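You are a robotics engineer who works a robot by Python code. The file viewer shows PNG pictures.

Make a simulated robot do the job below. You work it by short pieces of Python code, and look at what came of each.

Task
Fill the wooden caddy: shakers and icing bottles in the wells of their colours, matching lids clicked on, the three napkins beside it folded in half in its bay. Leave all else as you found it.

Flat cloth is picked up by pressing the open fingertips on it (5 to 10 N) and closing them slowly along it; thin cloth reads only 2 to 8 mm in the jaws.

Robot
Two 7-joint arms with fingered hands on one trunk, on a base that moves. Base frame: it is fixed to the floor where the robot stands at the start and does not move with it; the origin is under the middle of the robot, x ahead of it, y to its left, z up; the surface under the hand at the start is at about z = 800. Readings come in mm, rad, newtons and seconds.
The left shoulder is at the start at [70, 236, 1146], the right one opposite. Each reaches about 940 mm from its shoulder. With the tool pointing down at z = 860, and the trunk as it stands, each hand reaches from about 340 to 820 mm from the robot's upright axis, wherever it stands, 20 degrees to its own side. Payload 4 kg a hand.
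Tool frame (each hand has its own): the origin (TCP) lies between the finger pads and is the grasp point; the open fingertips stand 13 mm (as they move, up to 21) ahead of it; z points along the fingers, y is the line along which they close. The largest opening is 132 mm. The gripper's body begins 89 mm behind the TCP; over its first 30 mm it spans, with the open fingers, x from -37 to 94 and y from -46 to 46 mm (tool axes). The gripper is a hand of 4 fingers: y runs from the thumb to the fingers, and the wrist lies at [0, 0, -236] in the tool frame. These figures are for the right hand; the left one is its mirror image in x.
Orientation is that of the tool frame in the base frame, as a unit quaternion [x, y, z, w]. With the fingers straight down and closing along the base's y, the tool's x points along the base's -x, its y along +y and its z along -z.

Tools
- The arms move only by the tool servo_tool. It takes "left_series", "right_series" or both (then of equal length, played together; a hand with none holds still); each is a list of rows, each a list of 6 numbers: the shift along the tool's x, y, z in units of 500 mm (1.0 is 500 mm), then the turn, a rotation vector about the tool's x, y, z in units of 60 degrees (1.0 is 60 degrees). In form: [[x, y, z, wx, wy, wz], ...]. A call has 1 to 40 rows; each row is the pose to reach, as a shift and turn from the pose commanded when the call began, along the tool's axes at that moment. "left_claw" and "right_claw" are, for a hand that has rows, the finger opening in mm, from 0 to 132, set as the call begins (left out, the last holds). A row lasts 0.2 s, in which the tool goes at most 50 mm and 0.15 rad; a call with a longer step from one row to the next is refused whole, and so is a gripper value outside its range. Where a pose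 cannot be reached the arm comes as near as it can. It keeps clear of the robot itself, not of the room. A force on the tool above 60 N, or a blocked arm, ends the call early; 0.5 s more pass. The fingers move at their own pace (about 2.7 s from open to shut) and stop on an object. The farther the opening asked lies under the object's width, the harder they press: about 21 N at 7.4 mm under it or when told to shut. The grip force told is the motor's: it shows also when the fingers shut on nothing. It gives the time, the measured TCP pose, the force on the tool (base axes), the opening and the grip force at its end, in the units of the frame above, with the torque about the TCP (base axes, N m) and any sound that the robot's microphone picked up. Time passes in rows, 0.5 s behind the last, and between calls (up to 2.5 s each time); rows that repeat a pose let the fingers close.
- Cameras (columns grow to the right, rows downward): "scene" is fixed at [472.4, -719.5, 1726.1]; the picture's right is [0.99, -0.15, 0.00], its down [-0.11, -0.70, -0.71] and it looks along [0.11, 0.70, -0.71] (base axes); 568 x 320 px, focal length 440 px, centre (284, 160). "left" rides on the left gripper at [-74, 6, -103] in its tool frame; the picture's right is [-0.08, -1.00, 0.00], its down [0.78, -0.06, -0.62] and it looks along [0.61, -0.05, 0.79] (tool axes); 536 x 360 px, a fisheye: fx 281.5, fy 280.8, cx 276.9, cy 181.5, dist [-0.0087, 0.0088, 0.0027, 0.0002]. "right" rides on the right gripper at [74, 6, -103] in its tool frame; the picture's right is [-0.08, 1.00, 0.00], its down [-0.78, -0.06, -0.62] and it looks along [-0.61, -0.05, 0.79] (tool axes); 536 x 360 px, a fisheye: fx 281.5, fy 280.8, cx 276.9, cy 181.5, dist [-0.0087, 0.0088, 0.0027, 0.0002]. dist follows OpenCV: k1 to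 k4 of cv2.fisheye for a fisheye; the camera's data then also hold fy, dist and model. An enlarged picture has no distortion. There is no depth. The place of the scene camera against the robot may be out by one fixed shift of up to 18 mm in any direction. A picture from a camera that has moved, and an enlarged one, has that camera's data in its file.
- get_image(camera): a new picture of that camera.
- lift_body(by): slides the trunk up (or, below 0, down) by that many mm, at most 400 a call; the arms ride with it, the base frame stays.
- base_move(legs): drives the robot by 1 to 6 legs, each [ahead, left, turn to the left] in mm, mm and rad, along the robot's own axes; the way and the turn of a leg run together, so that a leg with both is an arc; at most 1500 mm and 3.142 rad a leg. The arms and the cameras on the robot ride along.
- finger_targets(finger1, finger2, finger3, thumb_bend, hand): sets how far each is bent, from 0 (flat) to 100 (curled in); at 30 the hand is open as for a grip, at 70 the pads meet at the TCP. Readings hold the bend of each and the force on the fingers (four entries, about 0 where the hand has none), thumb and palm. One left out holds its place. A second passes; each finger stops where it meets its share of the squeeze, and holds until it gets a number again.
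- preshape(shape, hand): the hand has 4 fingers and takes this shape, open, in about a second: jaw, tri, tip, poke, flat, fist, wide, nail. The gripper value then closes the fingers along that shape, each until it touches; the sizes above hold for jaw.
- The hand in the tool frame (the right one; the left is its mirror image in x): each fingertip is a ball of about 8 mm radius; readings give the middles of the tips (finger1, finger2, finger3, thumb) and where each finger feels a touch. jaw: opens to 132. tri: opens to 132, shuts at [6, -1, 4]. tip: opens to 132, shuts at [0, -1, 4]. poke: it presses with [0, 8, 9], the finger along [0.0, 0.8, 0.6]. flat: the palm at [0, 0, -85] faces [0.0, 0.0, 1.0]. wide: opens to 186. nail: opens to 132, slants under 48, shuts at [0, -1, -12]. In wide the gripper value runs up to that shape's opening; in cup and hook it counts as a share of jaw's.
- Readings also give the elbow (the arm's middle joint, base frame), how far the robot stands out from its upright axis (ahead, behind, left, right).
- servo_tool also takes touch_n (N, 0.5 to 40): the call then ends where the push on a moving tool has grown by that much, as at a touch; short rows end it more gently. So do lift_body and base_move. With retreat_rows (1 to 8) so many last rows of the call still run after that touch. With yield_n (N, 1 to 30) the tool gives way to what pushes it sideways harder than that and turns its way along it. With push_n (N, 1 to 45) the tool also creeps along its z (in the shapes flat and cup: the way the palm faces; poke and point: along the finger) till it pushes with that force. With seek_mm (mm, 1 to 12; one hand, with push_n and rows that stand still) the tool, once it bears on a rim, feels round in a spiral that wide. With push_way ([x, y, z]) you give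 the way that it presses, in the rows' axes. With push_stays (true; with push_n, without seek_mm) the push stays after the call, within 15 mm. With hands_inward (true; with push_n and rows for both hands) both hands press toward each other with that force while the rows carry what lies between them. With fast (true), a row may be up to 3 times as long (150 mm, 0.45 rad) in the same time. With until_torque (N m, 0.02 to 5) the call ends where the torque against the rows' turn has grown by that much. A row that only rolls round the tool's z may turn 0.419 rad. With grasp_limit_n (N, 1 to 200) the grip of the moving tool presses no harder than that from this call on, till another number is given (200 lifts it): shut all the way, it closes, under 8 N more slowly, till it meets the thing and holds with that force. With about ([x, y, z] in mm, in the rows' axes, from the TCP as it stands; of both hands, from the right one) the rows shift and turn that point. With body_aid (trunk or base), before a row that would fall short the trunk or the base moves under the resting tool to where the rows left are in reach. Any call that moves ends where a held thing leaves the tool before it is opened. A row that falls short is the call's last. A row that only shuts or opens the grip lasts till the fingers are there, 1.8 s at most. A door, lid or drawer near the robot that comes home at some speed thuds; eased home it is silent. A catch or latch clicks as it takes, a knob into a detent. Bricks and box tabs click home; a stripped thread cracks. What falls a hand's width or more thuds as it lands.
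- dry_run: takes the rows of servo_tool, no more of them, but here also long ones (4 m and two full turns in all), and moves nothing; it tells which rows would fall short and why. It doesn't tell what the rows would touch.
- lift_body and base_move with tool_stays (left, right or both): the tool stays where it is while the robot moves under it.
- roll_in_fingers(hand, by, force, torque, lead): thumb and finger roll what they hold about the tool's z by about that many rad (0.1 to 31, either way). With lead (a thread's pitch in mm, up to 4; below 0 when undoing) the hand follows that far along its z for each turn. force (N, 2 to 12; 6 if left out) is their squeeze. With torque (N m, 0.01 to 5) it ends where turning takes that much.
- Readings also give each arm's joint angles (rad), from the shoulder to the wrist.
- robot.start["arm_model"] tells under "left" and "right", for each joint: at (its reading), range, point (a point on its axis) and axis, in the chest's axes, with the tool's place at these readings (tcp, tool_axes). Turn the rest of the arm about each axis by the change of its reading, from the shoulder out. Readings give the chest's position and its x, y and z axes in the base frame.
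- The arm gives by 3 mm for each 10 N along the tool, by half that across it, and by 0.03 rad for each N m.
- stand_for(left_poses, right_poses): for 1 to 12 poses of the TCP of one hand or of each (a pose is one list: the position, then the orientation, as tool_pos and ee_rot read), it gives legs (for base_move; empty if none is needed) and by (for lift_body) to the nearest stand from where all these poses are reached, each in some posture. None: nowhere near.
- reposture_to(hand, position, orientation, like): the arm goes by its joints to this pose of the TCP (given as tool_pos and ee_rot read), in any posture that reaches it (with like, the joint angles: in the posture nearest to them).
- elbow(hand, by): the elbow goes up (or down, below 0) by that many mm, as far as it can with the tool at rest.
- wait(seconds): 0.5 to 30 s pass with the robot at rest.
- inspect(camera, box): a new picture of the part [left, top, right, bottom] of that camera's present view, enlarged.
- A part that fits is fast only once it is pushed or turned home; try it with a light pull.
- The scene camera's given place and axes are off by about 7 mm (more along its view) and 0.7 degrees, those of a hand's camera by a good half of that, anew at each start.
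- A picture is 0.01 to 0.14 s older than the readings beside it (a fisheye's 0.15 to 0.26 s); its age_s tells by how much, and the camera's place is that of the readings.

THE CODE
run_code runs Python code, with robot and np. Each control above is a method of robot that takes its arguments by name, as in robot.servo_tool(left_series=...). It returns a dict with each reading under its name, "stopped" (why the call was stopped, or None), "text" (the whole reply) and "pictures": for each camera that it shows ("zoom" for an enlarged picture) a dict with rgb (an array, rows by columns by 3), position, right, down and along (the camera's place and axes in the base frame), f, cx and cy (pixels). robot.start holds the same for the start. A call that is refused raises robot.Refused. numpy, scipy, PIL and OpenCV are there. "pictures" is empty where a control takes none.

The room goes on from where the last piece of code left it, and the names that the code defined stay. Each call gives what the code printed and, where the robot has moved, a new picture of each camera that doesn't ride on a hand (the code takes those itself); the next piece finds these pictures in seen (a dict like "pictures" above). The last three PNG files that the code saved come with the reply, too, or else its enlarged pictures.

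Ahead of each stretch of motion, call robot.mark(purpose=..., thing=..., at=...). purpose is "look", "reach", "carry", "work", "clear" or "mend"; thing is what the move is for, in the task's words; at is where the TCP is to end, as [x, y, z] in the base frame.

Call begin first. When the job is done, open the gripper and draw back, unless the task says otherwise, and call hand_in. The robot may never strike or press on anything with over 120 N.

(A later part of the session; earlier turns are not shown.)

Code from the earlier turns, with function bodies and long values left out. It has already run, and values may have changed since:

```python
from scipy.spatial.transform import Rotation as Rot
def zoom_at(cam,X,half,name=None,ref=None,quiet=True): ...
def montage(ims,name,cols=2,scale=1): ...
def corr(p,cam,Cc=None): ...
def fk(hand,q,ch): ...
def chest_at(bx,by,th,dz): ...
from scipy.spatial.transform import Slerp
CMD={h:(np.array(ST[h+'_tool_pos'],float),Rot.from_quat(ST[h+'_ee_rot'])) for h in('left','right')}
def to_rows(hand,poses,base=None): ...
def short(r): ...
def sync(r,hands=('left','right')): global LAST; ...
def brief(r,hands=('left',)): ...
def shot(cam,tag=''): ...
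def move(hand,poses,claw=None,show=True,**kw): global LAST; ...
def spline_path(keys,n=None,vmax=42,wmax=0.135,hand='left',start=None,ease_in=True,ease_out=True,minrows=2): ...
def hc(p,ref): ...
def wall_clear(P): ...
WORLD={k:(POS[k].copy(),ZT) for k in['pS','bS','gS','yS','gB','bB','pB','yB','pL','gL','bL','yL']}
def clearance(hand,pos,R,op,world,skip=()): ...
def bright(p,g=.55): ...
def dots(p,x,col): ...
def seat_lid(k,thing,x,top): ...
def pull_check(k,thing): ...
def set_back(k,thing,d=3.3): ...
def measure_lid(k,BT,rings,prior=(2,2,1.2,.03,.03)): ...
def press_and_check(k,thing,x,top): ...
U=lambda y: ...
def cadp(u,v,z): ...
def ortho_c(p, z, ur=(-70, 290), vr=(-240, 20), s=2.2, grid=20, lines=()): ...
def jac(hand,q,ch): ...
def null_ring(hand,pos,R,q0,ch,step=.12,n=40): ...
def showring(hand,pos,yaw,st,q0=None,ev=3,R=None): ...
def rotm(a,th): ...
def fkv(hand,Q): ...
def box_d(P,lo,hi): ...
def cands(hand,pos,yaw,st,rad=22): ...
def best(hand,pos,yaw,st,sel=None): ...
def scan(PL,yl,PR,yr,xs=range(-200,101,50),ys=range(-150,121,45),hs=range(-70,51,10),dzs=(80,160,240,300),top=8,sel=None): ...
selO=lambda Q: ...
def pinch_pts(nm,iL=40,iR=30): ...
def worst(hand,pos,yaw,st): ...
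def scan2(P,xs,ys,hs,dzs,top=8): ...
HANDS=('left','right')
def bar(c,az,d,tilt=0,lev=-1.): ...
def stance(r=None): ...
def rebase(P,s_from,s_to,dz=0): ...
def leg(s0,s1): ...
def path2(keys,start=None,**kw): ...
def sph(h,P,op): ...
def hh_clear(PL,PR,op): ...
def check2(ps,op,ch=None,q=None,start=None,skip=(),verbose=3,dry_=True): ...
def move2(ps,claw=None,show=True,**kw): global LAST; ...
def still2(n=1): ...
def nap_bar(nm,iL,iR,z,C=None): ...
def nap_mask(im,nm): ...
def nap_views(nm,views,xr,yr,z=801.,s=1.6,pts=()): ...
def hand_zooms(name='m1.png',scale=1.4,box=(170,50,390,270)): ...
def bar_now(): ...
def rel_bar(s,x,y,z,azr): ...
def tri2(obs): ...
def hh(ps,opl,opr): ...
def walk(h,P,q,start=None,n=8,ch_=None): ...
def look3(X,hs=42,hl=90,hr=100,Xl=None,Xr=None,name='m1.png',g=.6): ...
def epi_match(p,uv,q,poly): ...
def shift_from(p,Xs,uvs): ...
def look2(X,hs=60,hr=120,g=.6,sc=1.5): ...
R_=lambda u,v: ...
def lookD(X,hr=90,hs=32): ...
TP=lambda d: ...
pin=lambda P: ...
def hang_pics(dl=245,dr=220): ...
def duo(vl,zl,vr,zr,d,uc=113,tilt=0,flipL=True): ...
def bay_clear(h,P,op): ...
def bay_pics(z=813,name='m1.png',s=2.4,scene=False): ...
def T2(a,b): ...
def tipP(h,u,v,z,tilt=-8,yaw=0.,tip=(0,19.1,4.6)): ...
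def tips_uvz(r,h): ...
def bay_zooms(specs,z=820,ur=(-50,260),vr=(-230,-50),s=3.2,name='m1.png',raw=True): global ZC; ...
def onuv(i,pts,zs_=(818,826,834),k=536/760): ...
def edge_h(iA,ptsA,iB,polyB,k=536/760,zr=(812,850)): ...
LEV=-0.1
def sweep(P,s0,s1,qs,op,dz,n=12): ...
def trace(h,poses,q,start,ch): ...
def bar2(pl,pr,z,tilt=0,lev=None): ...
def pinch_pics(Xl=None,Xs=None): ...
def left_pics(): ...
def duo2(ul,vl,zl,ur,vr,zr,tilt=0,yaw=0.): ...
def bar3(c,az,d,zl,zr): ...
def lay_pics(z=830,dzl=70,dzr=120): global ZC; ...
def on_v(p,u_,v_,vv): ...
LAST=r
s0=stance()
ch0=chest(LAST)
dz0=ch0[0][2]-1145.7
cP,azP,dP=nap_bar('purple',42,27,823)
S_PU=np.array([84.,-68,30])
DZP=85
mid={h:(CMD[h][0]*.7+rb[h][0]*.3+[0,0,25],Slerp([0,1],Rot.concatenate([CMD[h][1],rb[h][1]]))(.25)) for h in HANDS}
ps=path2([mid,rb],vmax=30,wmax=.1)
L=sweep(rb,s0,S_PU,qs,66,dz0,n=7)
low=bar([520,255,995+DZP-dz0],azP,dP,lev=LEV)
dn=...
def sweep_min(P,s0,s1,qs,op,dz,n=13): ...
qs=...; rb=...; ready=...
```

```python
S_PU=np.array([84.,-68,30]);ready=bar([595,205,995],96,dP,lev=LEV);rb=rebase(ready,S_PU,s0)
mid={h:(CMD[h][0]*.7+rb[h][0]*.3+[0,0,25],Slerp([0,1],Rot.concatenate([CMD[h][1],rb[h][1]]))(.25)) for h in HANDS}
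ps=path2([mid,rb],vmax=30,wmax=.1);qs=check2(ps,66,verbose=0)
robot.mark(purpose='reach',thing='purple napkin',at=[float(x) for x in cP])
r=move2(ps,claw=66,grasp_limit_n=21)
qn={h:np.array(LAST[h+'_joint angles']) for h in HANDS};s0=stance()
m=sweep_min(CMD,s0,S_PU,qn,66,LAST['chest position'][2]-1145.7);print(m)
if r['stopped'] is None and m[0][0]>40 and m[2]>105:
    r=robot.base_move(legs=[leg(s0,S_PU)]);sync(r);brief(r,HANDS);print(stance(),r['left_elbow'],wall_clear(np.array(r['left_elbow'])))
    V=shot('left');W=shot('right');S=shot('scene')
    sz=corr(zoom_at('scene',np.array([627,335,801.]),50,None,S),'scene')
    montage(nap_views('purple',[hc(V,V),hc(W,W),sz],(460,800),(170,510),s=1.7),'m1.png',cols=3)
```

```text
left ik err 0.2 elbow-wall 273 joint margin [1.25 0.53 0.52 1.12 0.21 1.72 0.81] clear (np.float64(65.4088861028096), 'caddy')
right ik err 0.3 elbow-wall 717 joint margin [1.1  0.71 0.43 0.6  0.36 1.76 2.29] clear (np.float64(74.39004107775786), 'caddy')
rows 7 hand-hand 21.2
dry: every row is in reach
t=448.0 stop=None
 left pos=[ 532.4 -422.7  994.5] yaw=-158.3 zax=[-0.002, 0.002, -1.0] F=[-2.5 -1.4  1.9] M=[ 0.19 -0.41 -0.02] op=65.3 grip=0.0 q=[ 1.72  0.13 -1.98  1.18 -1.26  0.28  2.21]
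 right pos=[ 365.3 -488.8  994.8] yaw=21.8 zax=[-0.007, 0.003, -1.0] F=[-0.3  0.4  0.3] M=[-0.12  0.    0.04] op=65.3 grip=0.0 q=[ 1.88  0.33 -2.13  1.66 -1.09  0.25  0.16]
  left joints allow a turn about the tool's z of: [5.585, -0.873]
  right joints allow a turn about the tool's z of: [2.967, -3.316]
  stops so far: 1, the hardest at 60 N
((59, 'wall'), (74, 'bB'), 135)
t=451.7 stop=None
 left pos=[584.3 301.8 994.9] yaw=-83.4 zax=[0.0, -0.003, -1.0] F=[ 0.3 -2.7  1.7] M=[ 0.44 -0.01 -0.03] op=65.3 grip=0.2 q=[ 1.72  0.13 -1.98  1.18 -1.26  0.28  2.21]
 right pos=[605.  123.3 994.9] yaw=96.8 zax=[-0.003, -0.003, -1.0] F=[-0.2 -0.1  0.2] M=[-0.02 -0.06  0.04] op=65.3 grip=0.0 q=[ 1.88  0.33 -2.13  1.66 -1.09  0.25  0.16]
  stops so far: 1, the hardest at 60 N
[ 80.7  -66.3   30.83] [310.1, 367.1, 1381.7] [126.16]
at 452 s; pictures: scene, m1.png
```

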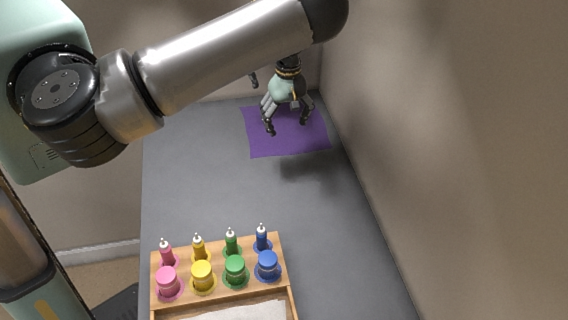

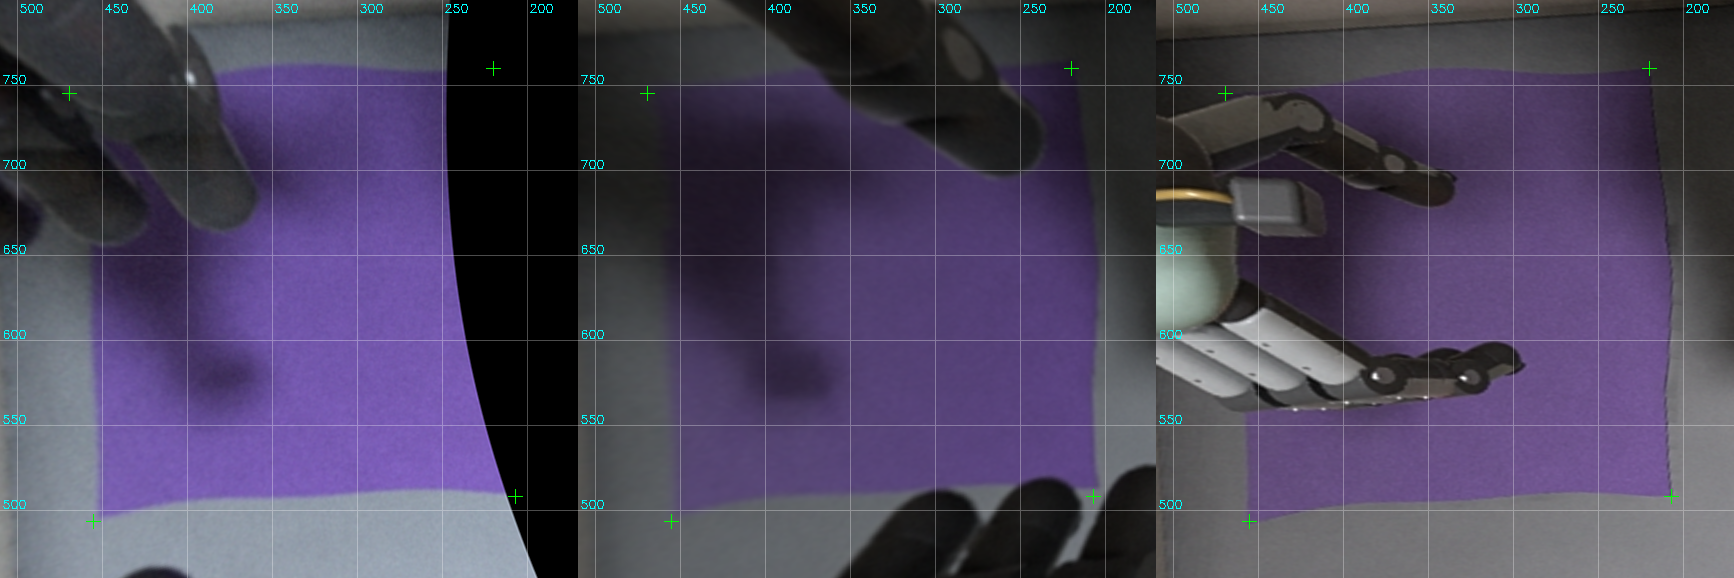

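```python
r=robot.lift_body(by=-110);sync(r);brief(r,HANDS)
PL,PR=(626.5,416),(638,233)
dn=path2([bar2((616,388),(630,206),862),bar2(PL,PR,825)],vmax=32)
check2(dn+{} if False else dn,66,verbose=2)
print(short(robot.dry_run(**{h+'_series':to_rows(h,dn[h]+[bar2(PL,PR,812)[h]]) for h in HANDS})))
```

```text
t=453.6 stop=None
 left pos=[584.2 302.  885.7] yaw=-83.4 zax=[0.0, -0.003, -1.0] F=[ 0.2 -2.3  1.7] M=[ 0.38  0.   -0.02] op=65.3 grip=0.1 q=[ 1.72  0.13 -1.98  1.18 -1.26  0.28  2.21]
 right pos=[605.1 122.6 885.5] yaw=96.6 zax=[-0.003, -0.003, -1.0] F=[-0.1 -0.3  0.3] M=[ 0.02 -0.03  0.04] op=65.3 grip=0.1 q=[ 1.88  0.34 -2.13  1.66 -1.09  0.25  0.16]
  stops so far: 1, the hardest at 60 N
   left 1 [589. 316. 885.] [ 1.71  0.12 -2.01  1.1  -1.25  0.32  2.14] 0 [ 314.  362. 1269.]
   left 3 [610. 372. 870.] [ 1.67  0.04 -2.13  0.8  -1.22  0.45  1.93] 0 [ 328.  342. 1251.]
   left 5 [624. 410. 836.] [ 1.54 -0.12 -2.42  0.41 -1.11  0.75  1.82] 0 [ 348.  297. 1199.]
   left 6 [626. 416. 825.] [ 1.51 -0.14 -2.54  0.36 -1.03  0.84  1.87] 0 [ 348.  291. 1187.]
left ik err 0.3 elbow-wall 132 joint margin [1.25 0.26 0.03 0.32 0.21 1.17 0.86] clear (np.float64(36.10721234394788), 'wall')
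   right 1 [609. 137. 885.] [ 1.86  0.29 -2.14  1.58 -1.09  0.27  0.14] 0 [ 588. -124. 1314.]
   right 3 [626. 191. 870.] [ 1.79  0.13 -2.15  1.31 -1.08  0.35  0.09] 0 [ 569.  -70. 1293.]
   right 5 [636. 228. 835.] [ 1.7  -0.01 -2.21  1.05 -1.05  0.42  0.04] 0 [ 547.  -27. 1258.]
   right 6 [638. 233. 825.] [ 1.67 -0.04 -2.22  1.   -1.04  0.43  0.03] 0 [ 543.  -19. 1248.]
right ik err 0.1 elbow-wall 229 joint margin [1.11 0.36 0.34 0.93 0.38 1.58 2.86] clear (np.float64(89.10499346220843), 'wall')
rows 6 hand-hand 22.6
dry: every row is in reach
every row is in reach
at 454 s; pictures: scene
```

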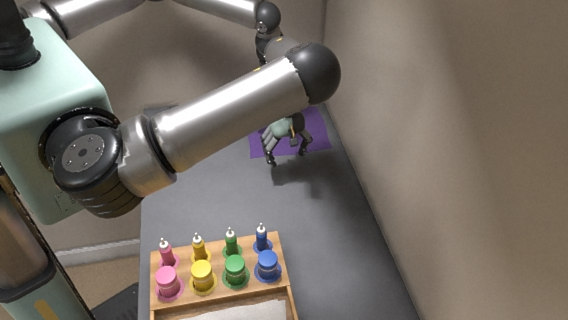

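```python
r=move2(dn);print(r['left_elbow'],wall_clear(np.array(r['left_elbow'])),r['left_fingertips'],r['right_fingertips'])
def pu_pics(pts):
    V=shot('left');W=shot('right')
    montage(nap_views('purple',[bright(hc(V,V),.7),bright(hc(W,W),.6)],(470,790),(180,500),s=2.3,pts=pts),'m2.png',cols=2)
    hand_zooms(box=(130,40,420,300))
pu_pics([PL,PR])
```

```text
t=455.4 stop=None
 left pos=[629.4 416.7 823.8] yaw=-86.3 zax=[0.006, 0.0, -1.0] F=[ 0.4 -2.8  1.8] M=[ 0.45  0.06 -0.02] op=65.3 grip=0.1 q=[ 1.51 -0.13 -2.48  0.36 -1.07  0.79  1.83]
 right pos=[637.5 234.2 824.7] yaw=94.0 zax=[-0.006, -0.0, -1.0] F=[-0.4  0.   0.3] M=[-0.05 -0.08  0.04] op=65.3 grip=0.0 q=[ 1.68 -0.03 -2.2   1.03 -1.06  0.41  0.03]
  left joints allow a turn about the tool's z of: [4.887, -1.222]
  right joints allow a turn about the tool's z of: [3.316, -3.316]
  stops so far: 1, the hardest at 60 N
[347.9, 292.0, 1189.1] [203.64] [[-23.4, 40.8, 6.0], [-0.4, 40.9, 4.8], [22.1, 40.6, 4.7], [0.5, -42.4, 4.0]] [[22.5, 40.3, 5.8], [0.1, 41.2, 5.9], [-22.4, 41.2, 5.6], [-0.6, -42.0, 4.1]]
at 455 s; pictures: scene, m2.png, m1.png
```

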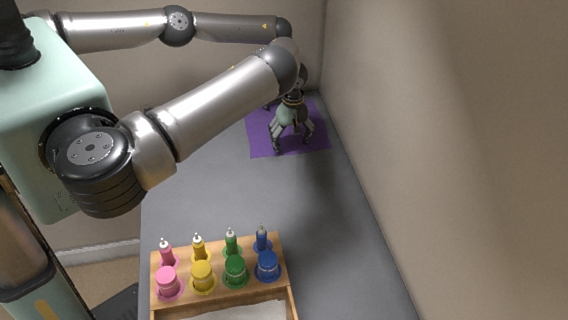

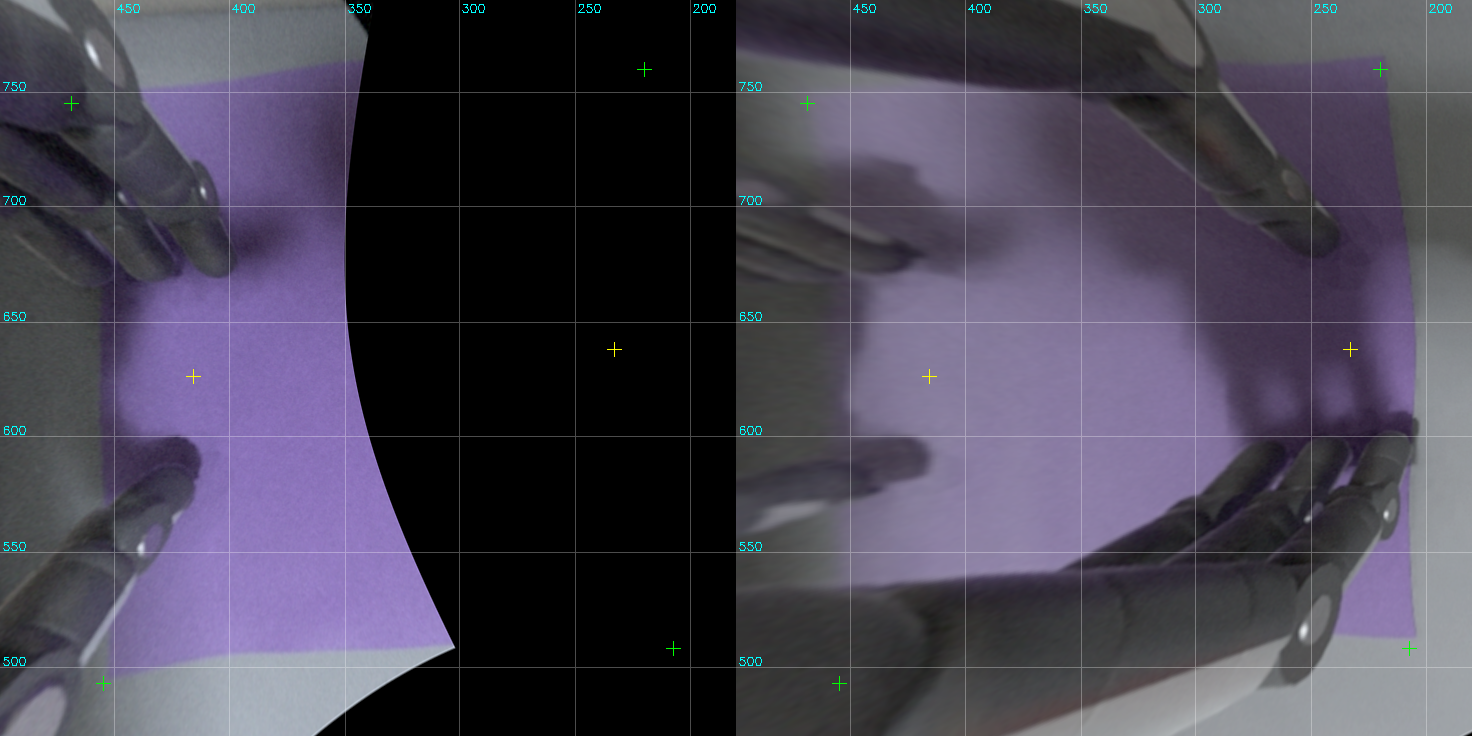

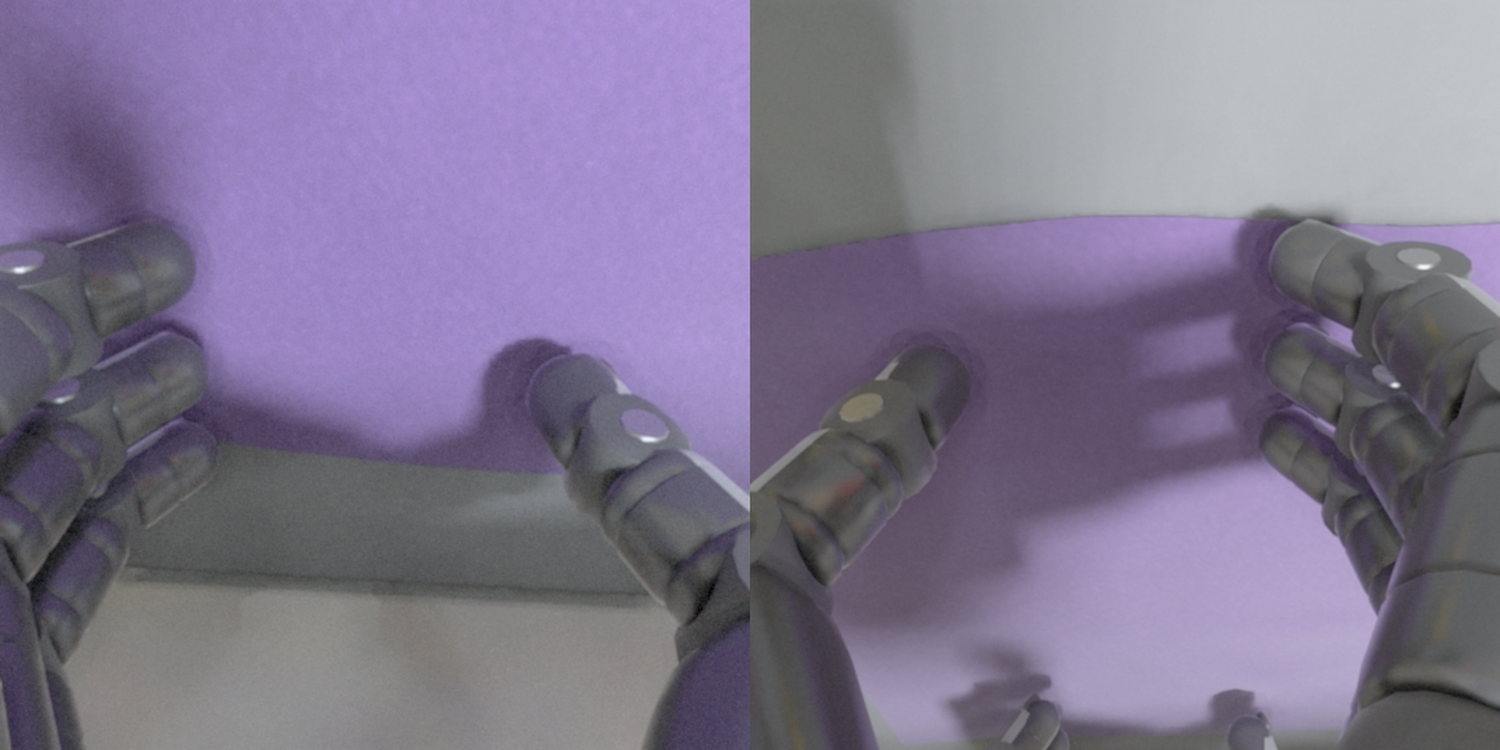

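```python
F0={h:np.array(LAST[h+'_ft_force']) for h in HANDS};M0={h:np.array(LAST[h+'_moment']) for h in HANDS}
def at(zl,zr,pl=(627,416),pr=(639,233.5),levl=-.3,levr=-.5):
    return {'left':bar2(pl,pr,zl,lev=levl)['left'],'right':bar2(pl,pr,zr,lev=levr)['right']}
def load(r):
    for h in HANDS:
        F=np.array(r.get(h+'_mean force',r[h+'_ft_force']))-F0[h];M=np.array(r[h+'_moment'])-M0[h];R=Rot.from_quat(r[h+'_ee_rot'])
        print(h,'dF',F.round(1),'CoP toward fingers',round(float(-R.inv().apply(M)[0]/max(F[2],.5)*1000)))
seq=[at(821,821),at(817.5,818),at(815.5,816),at(814.4,815),at(814.4,815),at(814.4,815)]
r=move2({h:[k[h] for k in seq] for h in HANDS});load(r)
```

```text
t=456.7 stop=None
 left pos=[629.4 417.  813.5] yaw=-86.2 zax=[0.006, 0.0, -1.0] F=[-0.1 -2.7  3.7] M=[ 0.42 -0.01 -0.03] op=65.3 grip=0.1 q=[ 1.49 -0.14 -2.52  0.35 -1.03  0.81  1.86]
 right pos=[638.8 234.8 814.6] yaw=94.0 zax=[-0.006, -0.0, -1.0] F=[-0.4 -0.4  0.7] M=[ 0.   -0.08  0.03] op=65.3 grip=0.0 q=[ 1.65 -0.04 -2.21  1.   -1.04  0.41  0.02]
  left_mean force: [0.04, -2.58, 3.55]
  right_mean force: [-0.31, -0.04, 0.42]
  left joints allow a turn about the tool's z of: [4.887, -1.047]
  right joints allow a turn about the tool's z of: [3.316, -3.316]
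  stops so far: 1, the hardest at 60 N
left dF [-0.4  0.2  1.7] CoP toward fingers 39
right dF [ 0.1 -0.   0.1] CoP toward fingers -7
at 457 s; pictures: scene
```

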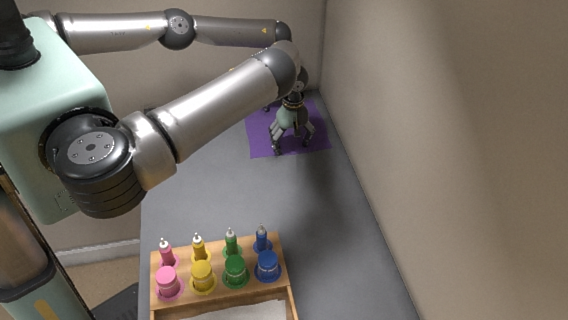

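```python
seq=[at(813.6,813.2,levl=-1.2,levr=-.7)]*4
r=move2({h:[k[h] for k in seq] for h in HANDS});load(r)
```

```text
t=457.7 stop=None
 left pos=[628.8 416.8 813.7] yaw=-86.4 zax=[0.02, 0.006, -1.0] F=[ 1.4 -2.6  5.1] M=[ 0.42  0.21 -0.01] op=65.3 grip=0.1 q=[ 1.49 -0.12 -2.42  0.36 -1.08  0.72  1.81]
 right pos=[638.8 234.7 814.4] yaw=93.9 zax=[-0.01, 0.001, -1.0] F=[-0.6 -1.6  4.4] M=[ 0.01 -0.22 -0.02] op=65.3 grip=0.1 q=[ 1.65 -0.04 -2.21  0.99 -1.04  0.41  0.02]
  left_mean force: [1.16, -2.7, 5.09]
  right_mean force: [-0.51, -1.29, 4.68]
  left joints allow a turn about the tool's z of: [5.061, -1.222]
  right joints allow a turn about the tool's z of: [3.316, -3.316]
  stops so far: 1, the hardest at 60 N
left dF [0.8 0.1 3.3] CoP toward fingers -46
right dF [-0.1 -1.3  4.4] CoP toward fingers -33
at 458 s; pictures: scene
```

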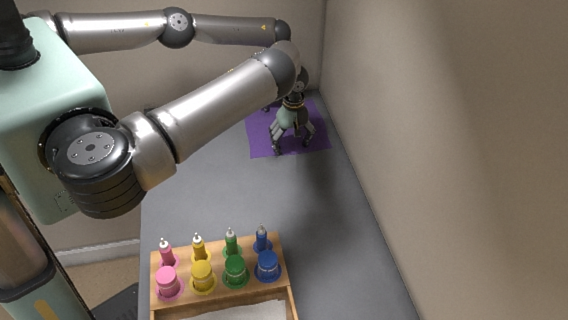

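```python
r=move2({h:[at(813.3,813.2,levl=-.75,levr=-.3)[h]]*2 for h in HANDS},show=False);load(r)
robot.mark(purpose='work',thing='pinch up the purple napkin along its middle',at=[633,325,814])
seq=[at(813.3-.09*i,813.2-.09*i,levl=-.75,levr=-.3) for i in range(8)]
r=move2({h:[k[h] for k in seq] for h in HANDS},claw=12);load(r)
print(r['left_fingertips'],r['right_fingertips'])
pu_pics([PL,PR])
```

```text
left dF [0.7 0.6 2.5] CoP toward fingers -60
right dF [-0.1 -1.4  4.2] CoP toward fingers 5
t=460.3 stop=stopped in row 6 (left hand): the held thing left the tool; the commanded pose is now the measured one
 left pos=[627.9 416.7 813.3] yaw=-86.2 zax=[0.013, 0.002, -1.0] F=[ 0.1 -3.4  5.2] M=[0.46 0.15 0.  ] op=19.1 grip=0.1 q=[ 1.49 -0.13 -2.46  0.35 -1.06  0.76  1.83]
 right pos=[638.5 234.5 813. ] yaw=93.8 zax=[-0.003, -0.0, -1.0] F=[-0.1 -0.3  0.3] M=[ 0.03 -0.04  0.03] op=12.9 grip=21.6 q=[ 1.65 -0.04 -2.21  0.99 -1.04  0.41  0.02]
  left joints allow a turn about the tool's z of: [5.061, -1.222]
  right joints allow a turn about the tool's z of: [3.316, -3.316]
  stops so far: 1, the hardest at 60 N
  stopped in row 6 (left hand): the held thing left the tool; the commanded pose is now the measured one
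left dF [-0.3 -0.6  3.4] CoP toward fingers -26
right dF [ 0.3 -0.3  0. ] CoP toward fingers 69
[[-22.7, 12.9, 5.0], [0.1, 13.7, 4.2], [23.2, 12.5, 4.6], [0.5, -19.5, 3.6]] [[22.9, 5.1, 1.4], [-0.1, 11.1, 3.3], [-23.1, 3.3, 1.0], [0.2, -5.2, -3.2]]
at 462 s; pictures: scene, m2.png, m1.png
```

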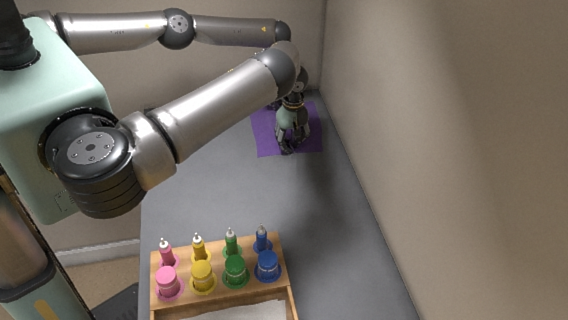

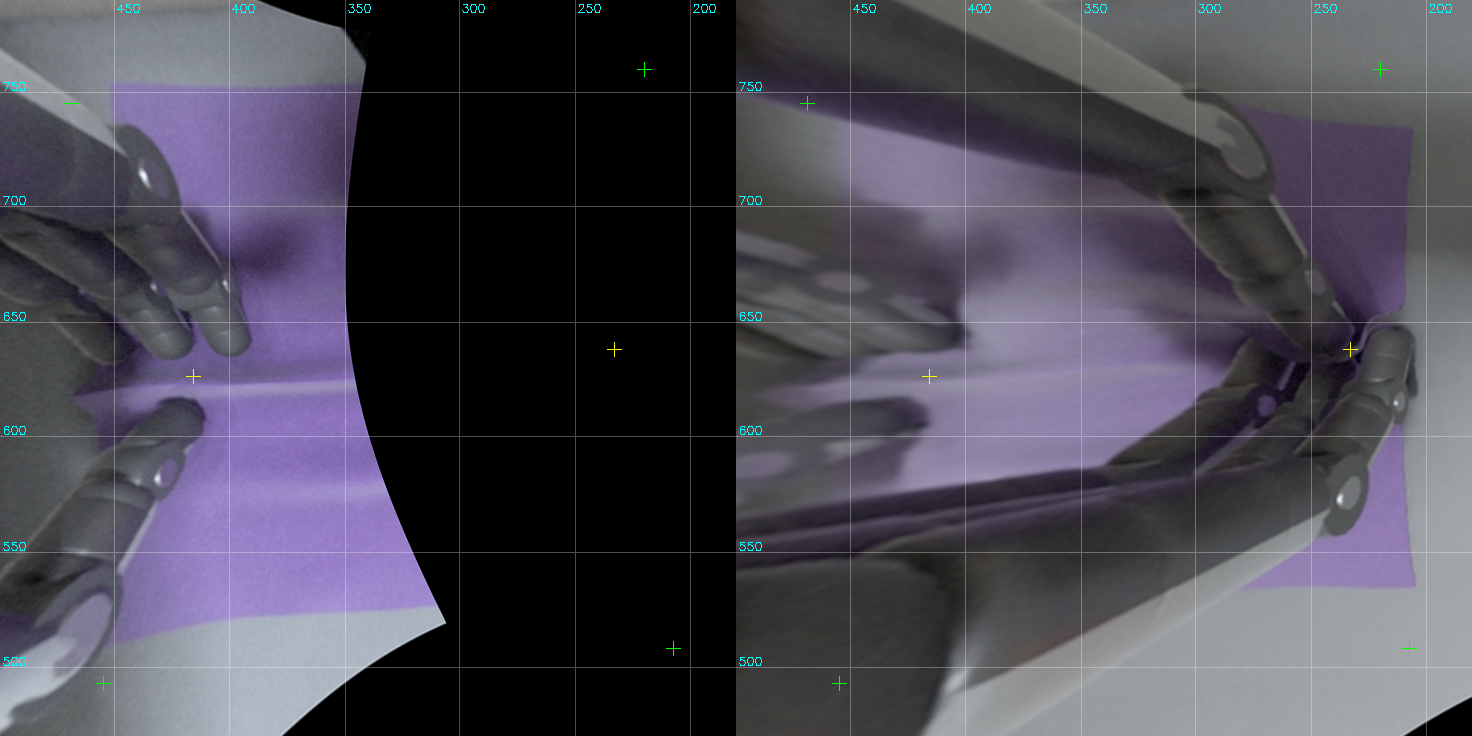

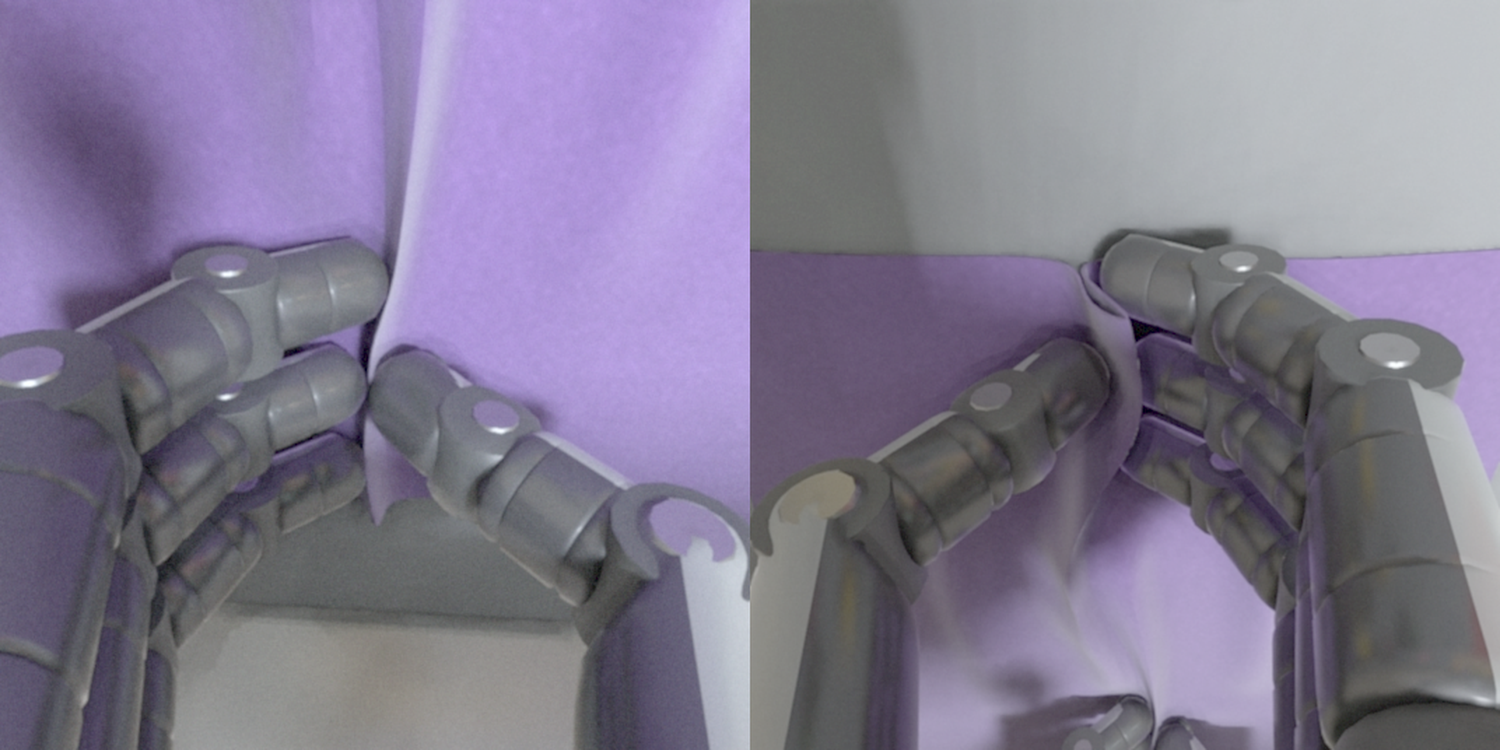

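```python
pL=CMD['left'][0].copy();RLv=bar2(PL,PR,0,lev=2.0)['left'][1]
ps={'left':[(pL+[0,0,2],CMD['left'][1]),(pL+[0,0,4.5],RLv),(pL+[0,0,4.5],RLv)],'right':[CMD['right']]*3}
r=robot.servo_tool(**{h+'_series':to_rows(h,ps[h]) for h in HANDS},right_claw=0,grasp_limit_n=10);LAST=r;CMD['left']=ps['left'][-1];brief(r,HANDS)
print(r['left_fingertips'],r['right_fingertips'],r['left_bend'],r['right_bend'])
pu_pics([PL,PR])
```

```text
t=463.4 stop=None
 left pos=[625.  414.3 816.3] yaw=-86.1 zax=[-0.007, -0.004, -1.0] F=[ 0.5 -2.9  1.7] M=[ 0.47  0.06 -0.03] op=13.2 grip=0.1 q=[ 1.5  -0.14 -2.49  0.35 -1.06  0.8   1.84]
 right pos=[638.5 234.6 813.6] yaw=93.8 zax=[-0.006, -0.0, -1.0] F=[-1.  -1.2  3.8] M=[ 0.02 -0.02  0.04] op=3.3 grip=9.9 q=[ 1.65 -0.04 -2.21  0.99 -1.04  0.41  0.02]
  left joints allow a turn about the tool's z of: [5.061, -1.222]
  right joints allow a turn about the tool's z of: [3.316, -3.316]
  stops so far: 1, the hardest at 60 N
[[-22.8, 13.8, 5.0], [-0.2, 13.8, 4.7], [23.0, 14.3, 4.5], [0.0, -15.1, 3.0]] [[23.5, 3.4, 2.7], [-0.4, 8.1, 5.6], [-23.0, 2.2, 3.1], [0.5, -8.2, 1.6]] [66.0, 66.0, 67.0, 66.0] [72.0, 70.0, 73.0, 69.0]
at 463 s; pictures: scene, m2.png, m1.png
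```

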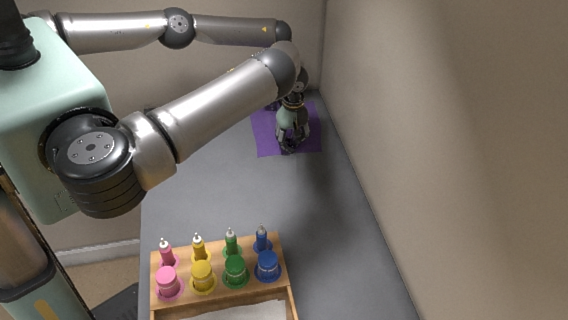

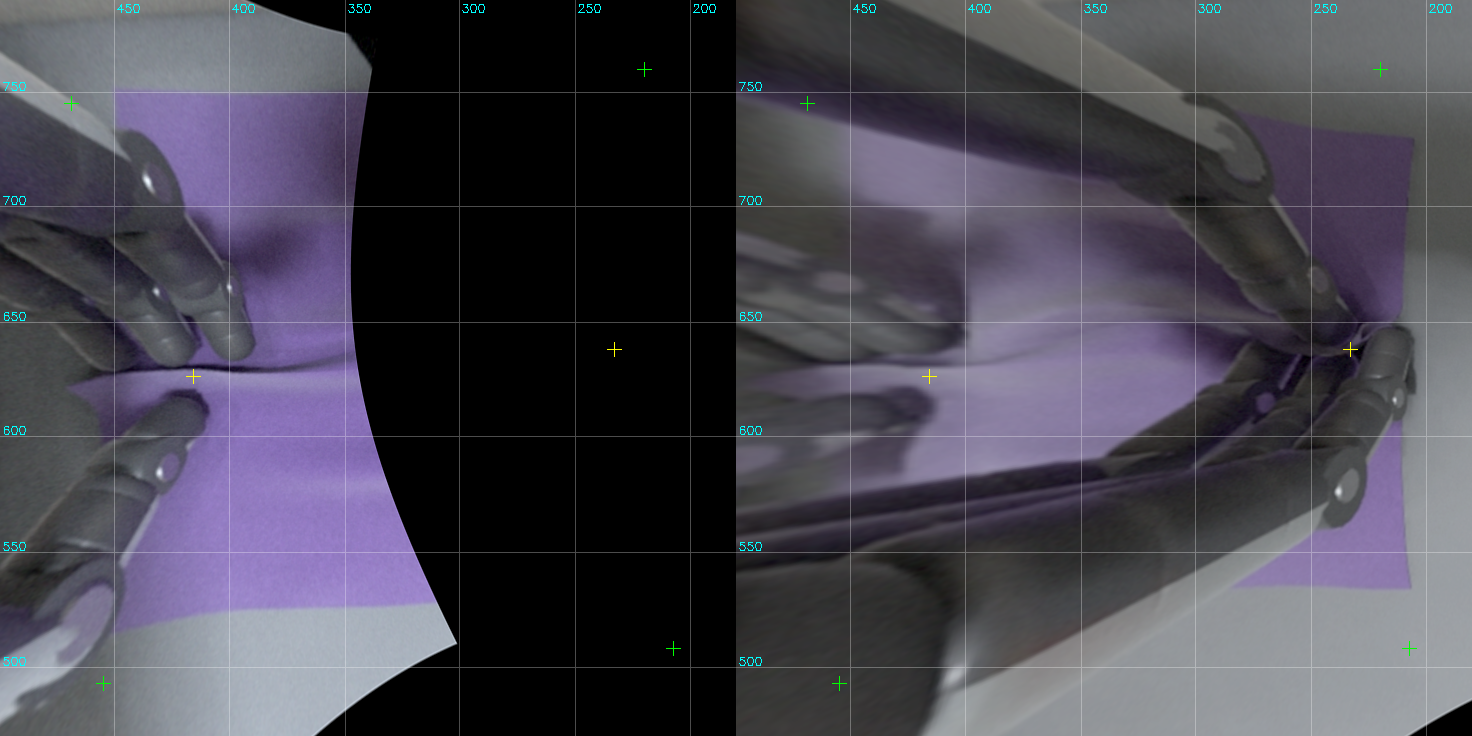

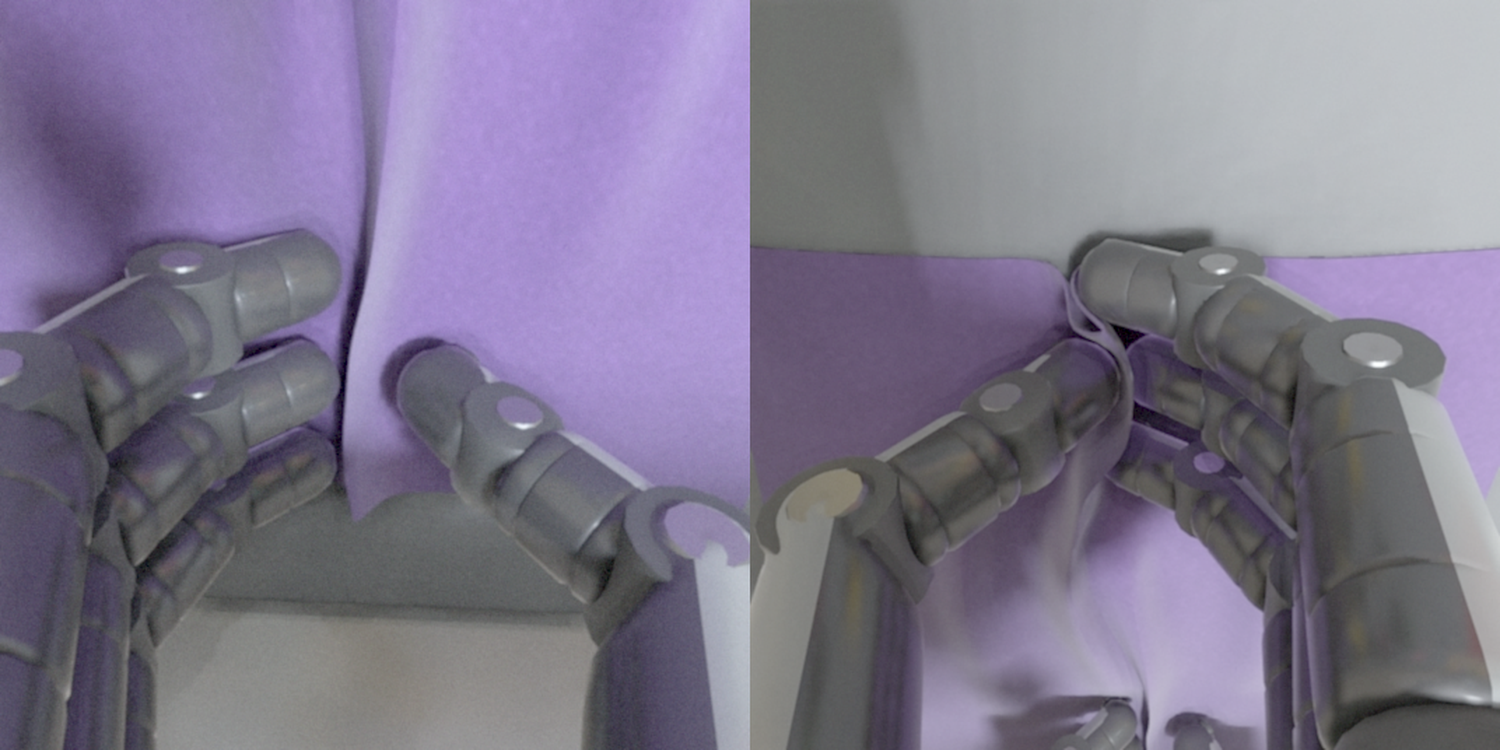

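```python
sync(LAST,('right',));CMD['right']=(at(0,812.6,levr=-.3)['right'][0]*0+CMD['right'][0],CMD['right'][1])
robot.mark(purpose='mend',thing='left pinch on the purple napkin',at=[627,402,814])
RLv=bar2(PL,PR,0,lev=3.0)['left'][1]
tg={'left':(np.array([626.,402,823]),RLv),'right':(np.array([637.,220,828]),CMD['right'][1])}
ps=path2([tg],vmax=5,wmax=.03)
print(short(robot.dry_run(**{h+'_series':to_rows(h,ps[h]+[(tg[h][0]-[0,0,10],tg[h][1])]) for h in HANDS})))
r=robot.servo_tool(**{h+'_series':to_rows(h,ps[h]) for h in HANDS},left_claw=60);LAST=r
for h in HANDS: CMD[h]=ps[h][-1]
brief(r,HANDS);print(r['left_fingertips'],r['right_fingertips'])
pu_pics([tg['left'][0][:2],tg['right'][0][:2]])
```

```text
every row is in reach
t=465.1 stop=None
 left pos=[623.5 400.  821.5] yaw=-86.2 zax=[-0.027, -0.002, -1.0] F=[ 0.8 -2.6  1.8] M=[ 0.43  0.08 -0.03] op=59.4 grip=0.1 q=[ 1.52 -0.15 -2.46  0.39 -1.11  0.77  1.84]
 right pos=[637.8 219.8 827.2] yaw=93.8 zax=[-0.006, -0.0, -1.0] F=[-0.2 -0.3  0.2] M=[ 0.03 -0.05  0.03] op=3.0 grip=9.8 q=[ 1.69  0.03 -2.18  1.1  -1.06  0.37  0.04]
  left joints allow a turn about the tool's z of: [5.061, -1.222]
  right joints allow a turn about the tool's z of: [3.316, -3.316]
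  stops so far: 1, the hardest at 60 N
[[-23.1, 38.3, 4.8], [0.2, 37.5, 4.8], [22.5, 38.7, 4.6], [0.3, -39.3, 3.4]] [[23.5, 3.4, 2.7], [-0.4, 8.1, 5.6], [-23.0, 2.2, 3.1], [0.5, -8.2, 1.6]]
at 465 s; pictures: scene, m2.png, m1.png
```

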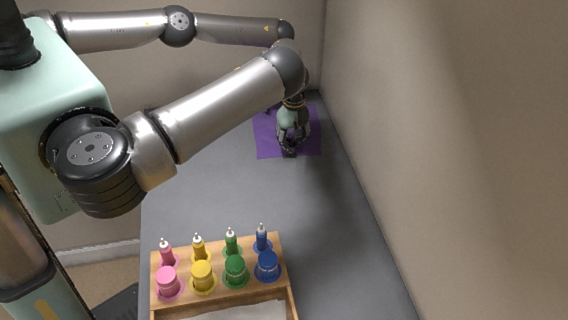

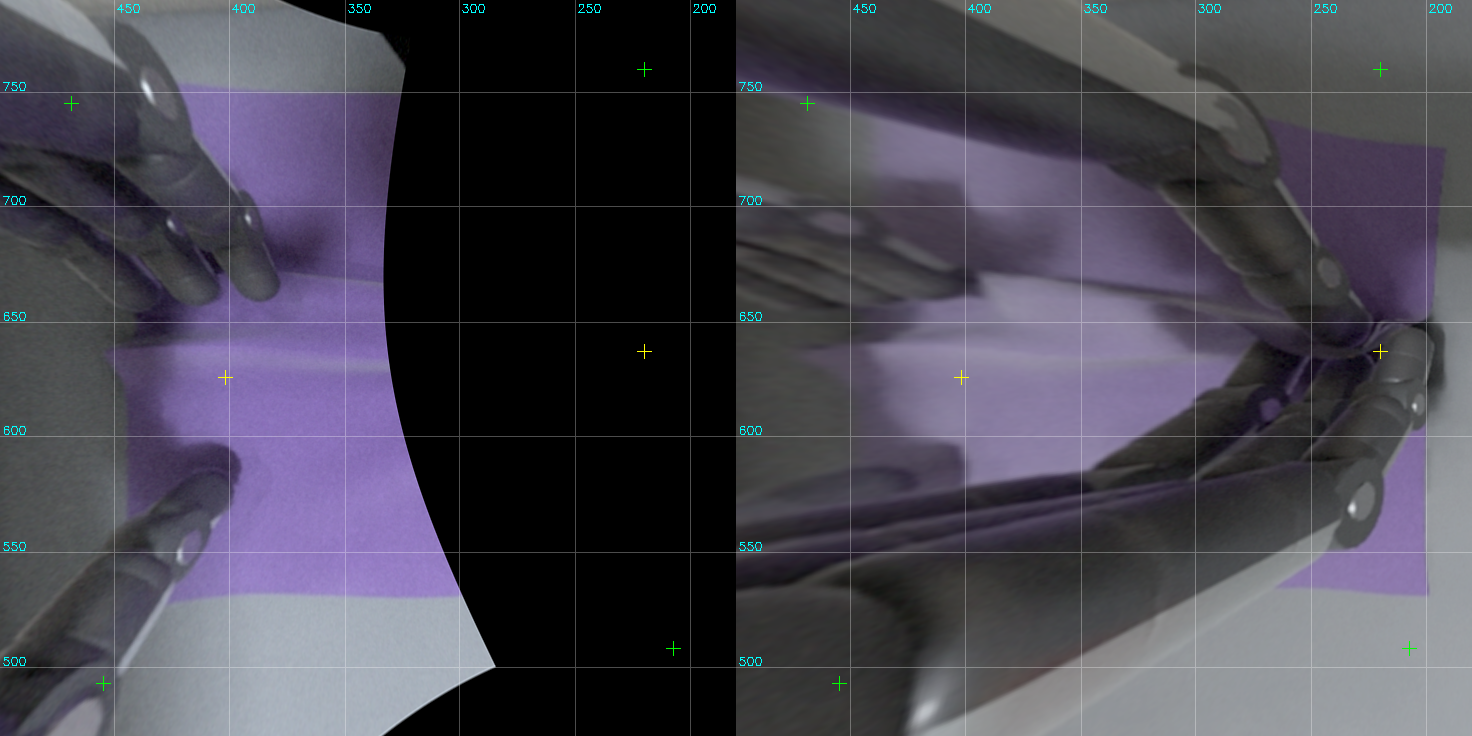

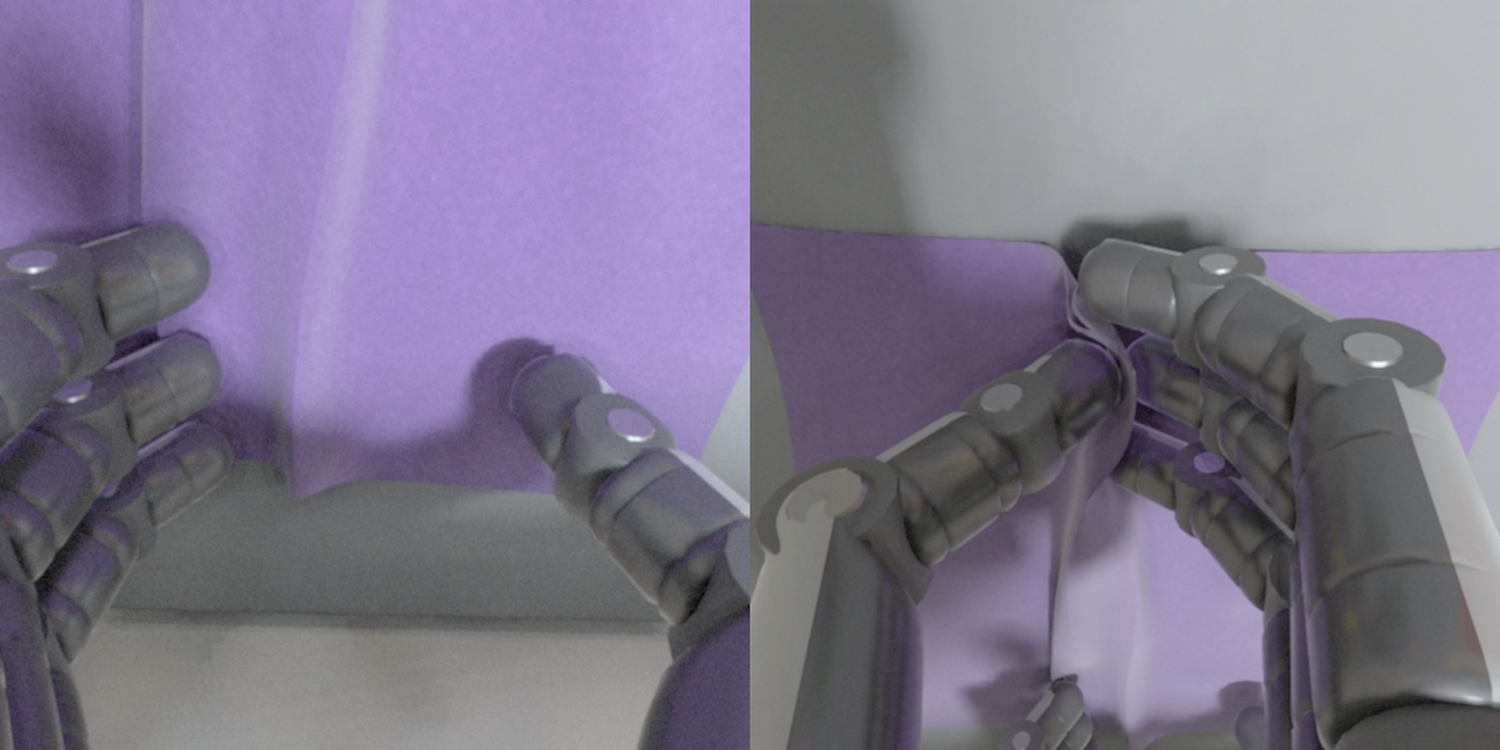

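```python
sync(LAST,('left',));RL0=bar2(PL,PR,0,lev=0.1)['left'][1]
pg=np.array([643.5,402,812.6])
path=spline_path([(pg+[-10,-1,11],RL0),(pg+[0,0,9],RL0)],hand='left',vmax=7,wmax=.03)+[(pg+[0,0,dz],RL0) for dz in (5,2,.5,0,0,0)]
F0['left']=np.array(LAST['left_ft_force']);M0['left']=np.array(LAST['left_moment'])
r=move('left',path,claw=36,grasp_limit_n=14);load(r);print(r['left_fingertips'],r['right_opening'],r['right_grip_force'])
pu_pics([pg[:2]])
```

```text
t=466.4 stop=None
 left pos=[637.  400.1 822.3] yaw=-86.6 zax=[0.002, -0.004, -1.0] F=[ 0.4 -2.6  1.6] M=[ 0.42  0.02 -0.02] op=38.0 grip=0.1 q=[ 1.51 -0.17 -2.53  0.35 -1.04  0.83  1.89]
  left hand out of reach, approached as far as the arm can: row 4 (row 4: joint 3 at its end (1 is at the shoulder); short by 4.0 mm and 0.0 rad)
  left joints allow a turn about the tool's z of: [4.887, -1.047]
  stops so far: 1, the hardest at 60 N
left dF [-0.4  0.  -0.2] CoP toward fingers 119
right dF [ 0.  -0.3  0. ] CoP toward fingers 12
[[-23.1, 27.4, 5.2], [-0.4, 26.7, 4.7], [23.4, 27.4, 4.9], [0.5, -26.2, 2.7]] 3.0 10.3
at 466 s; pictures: scene, m2.png, m1.png
```

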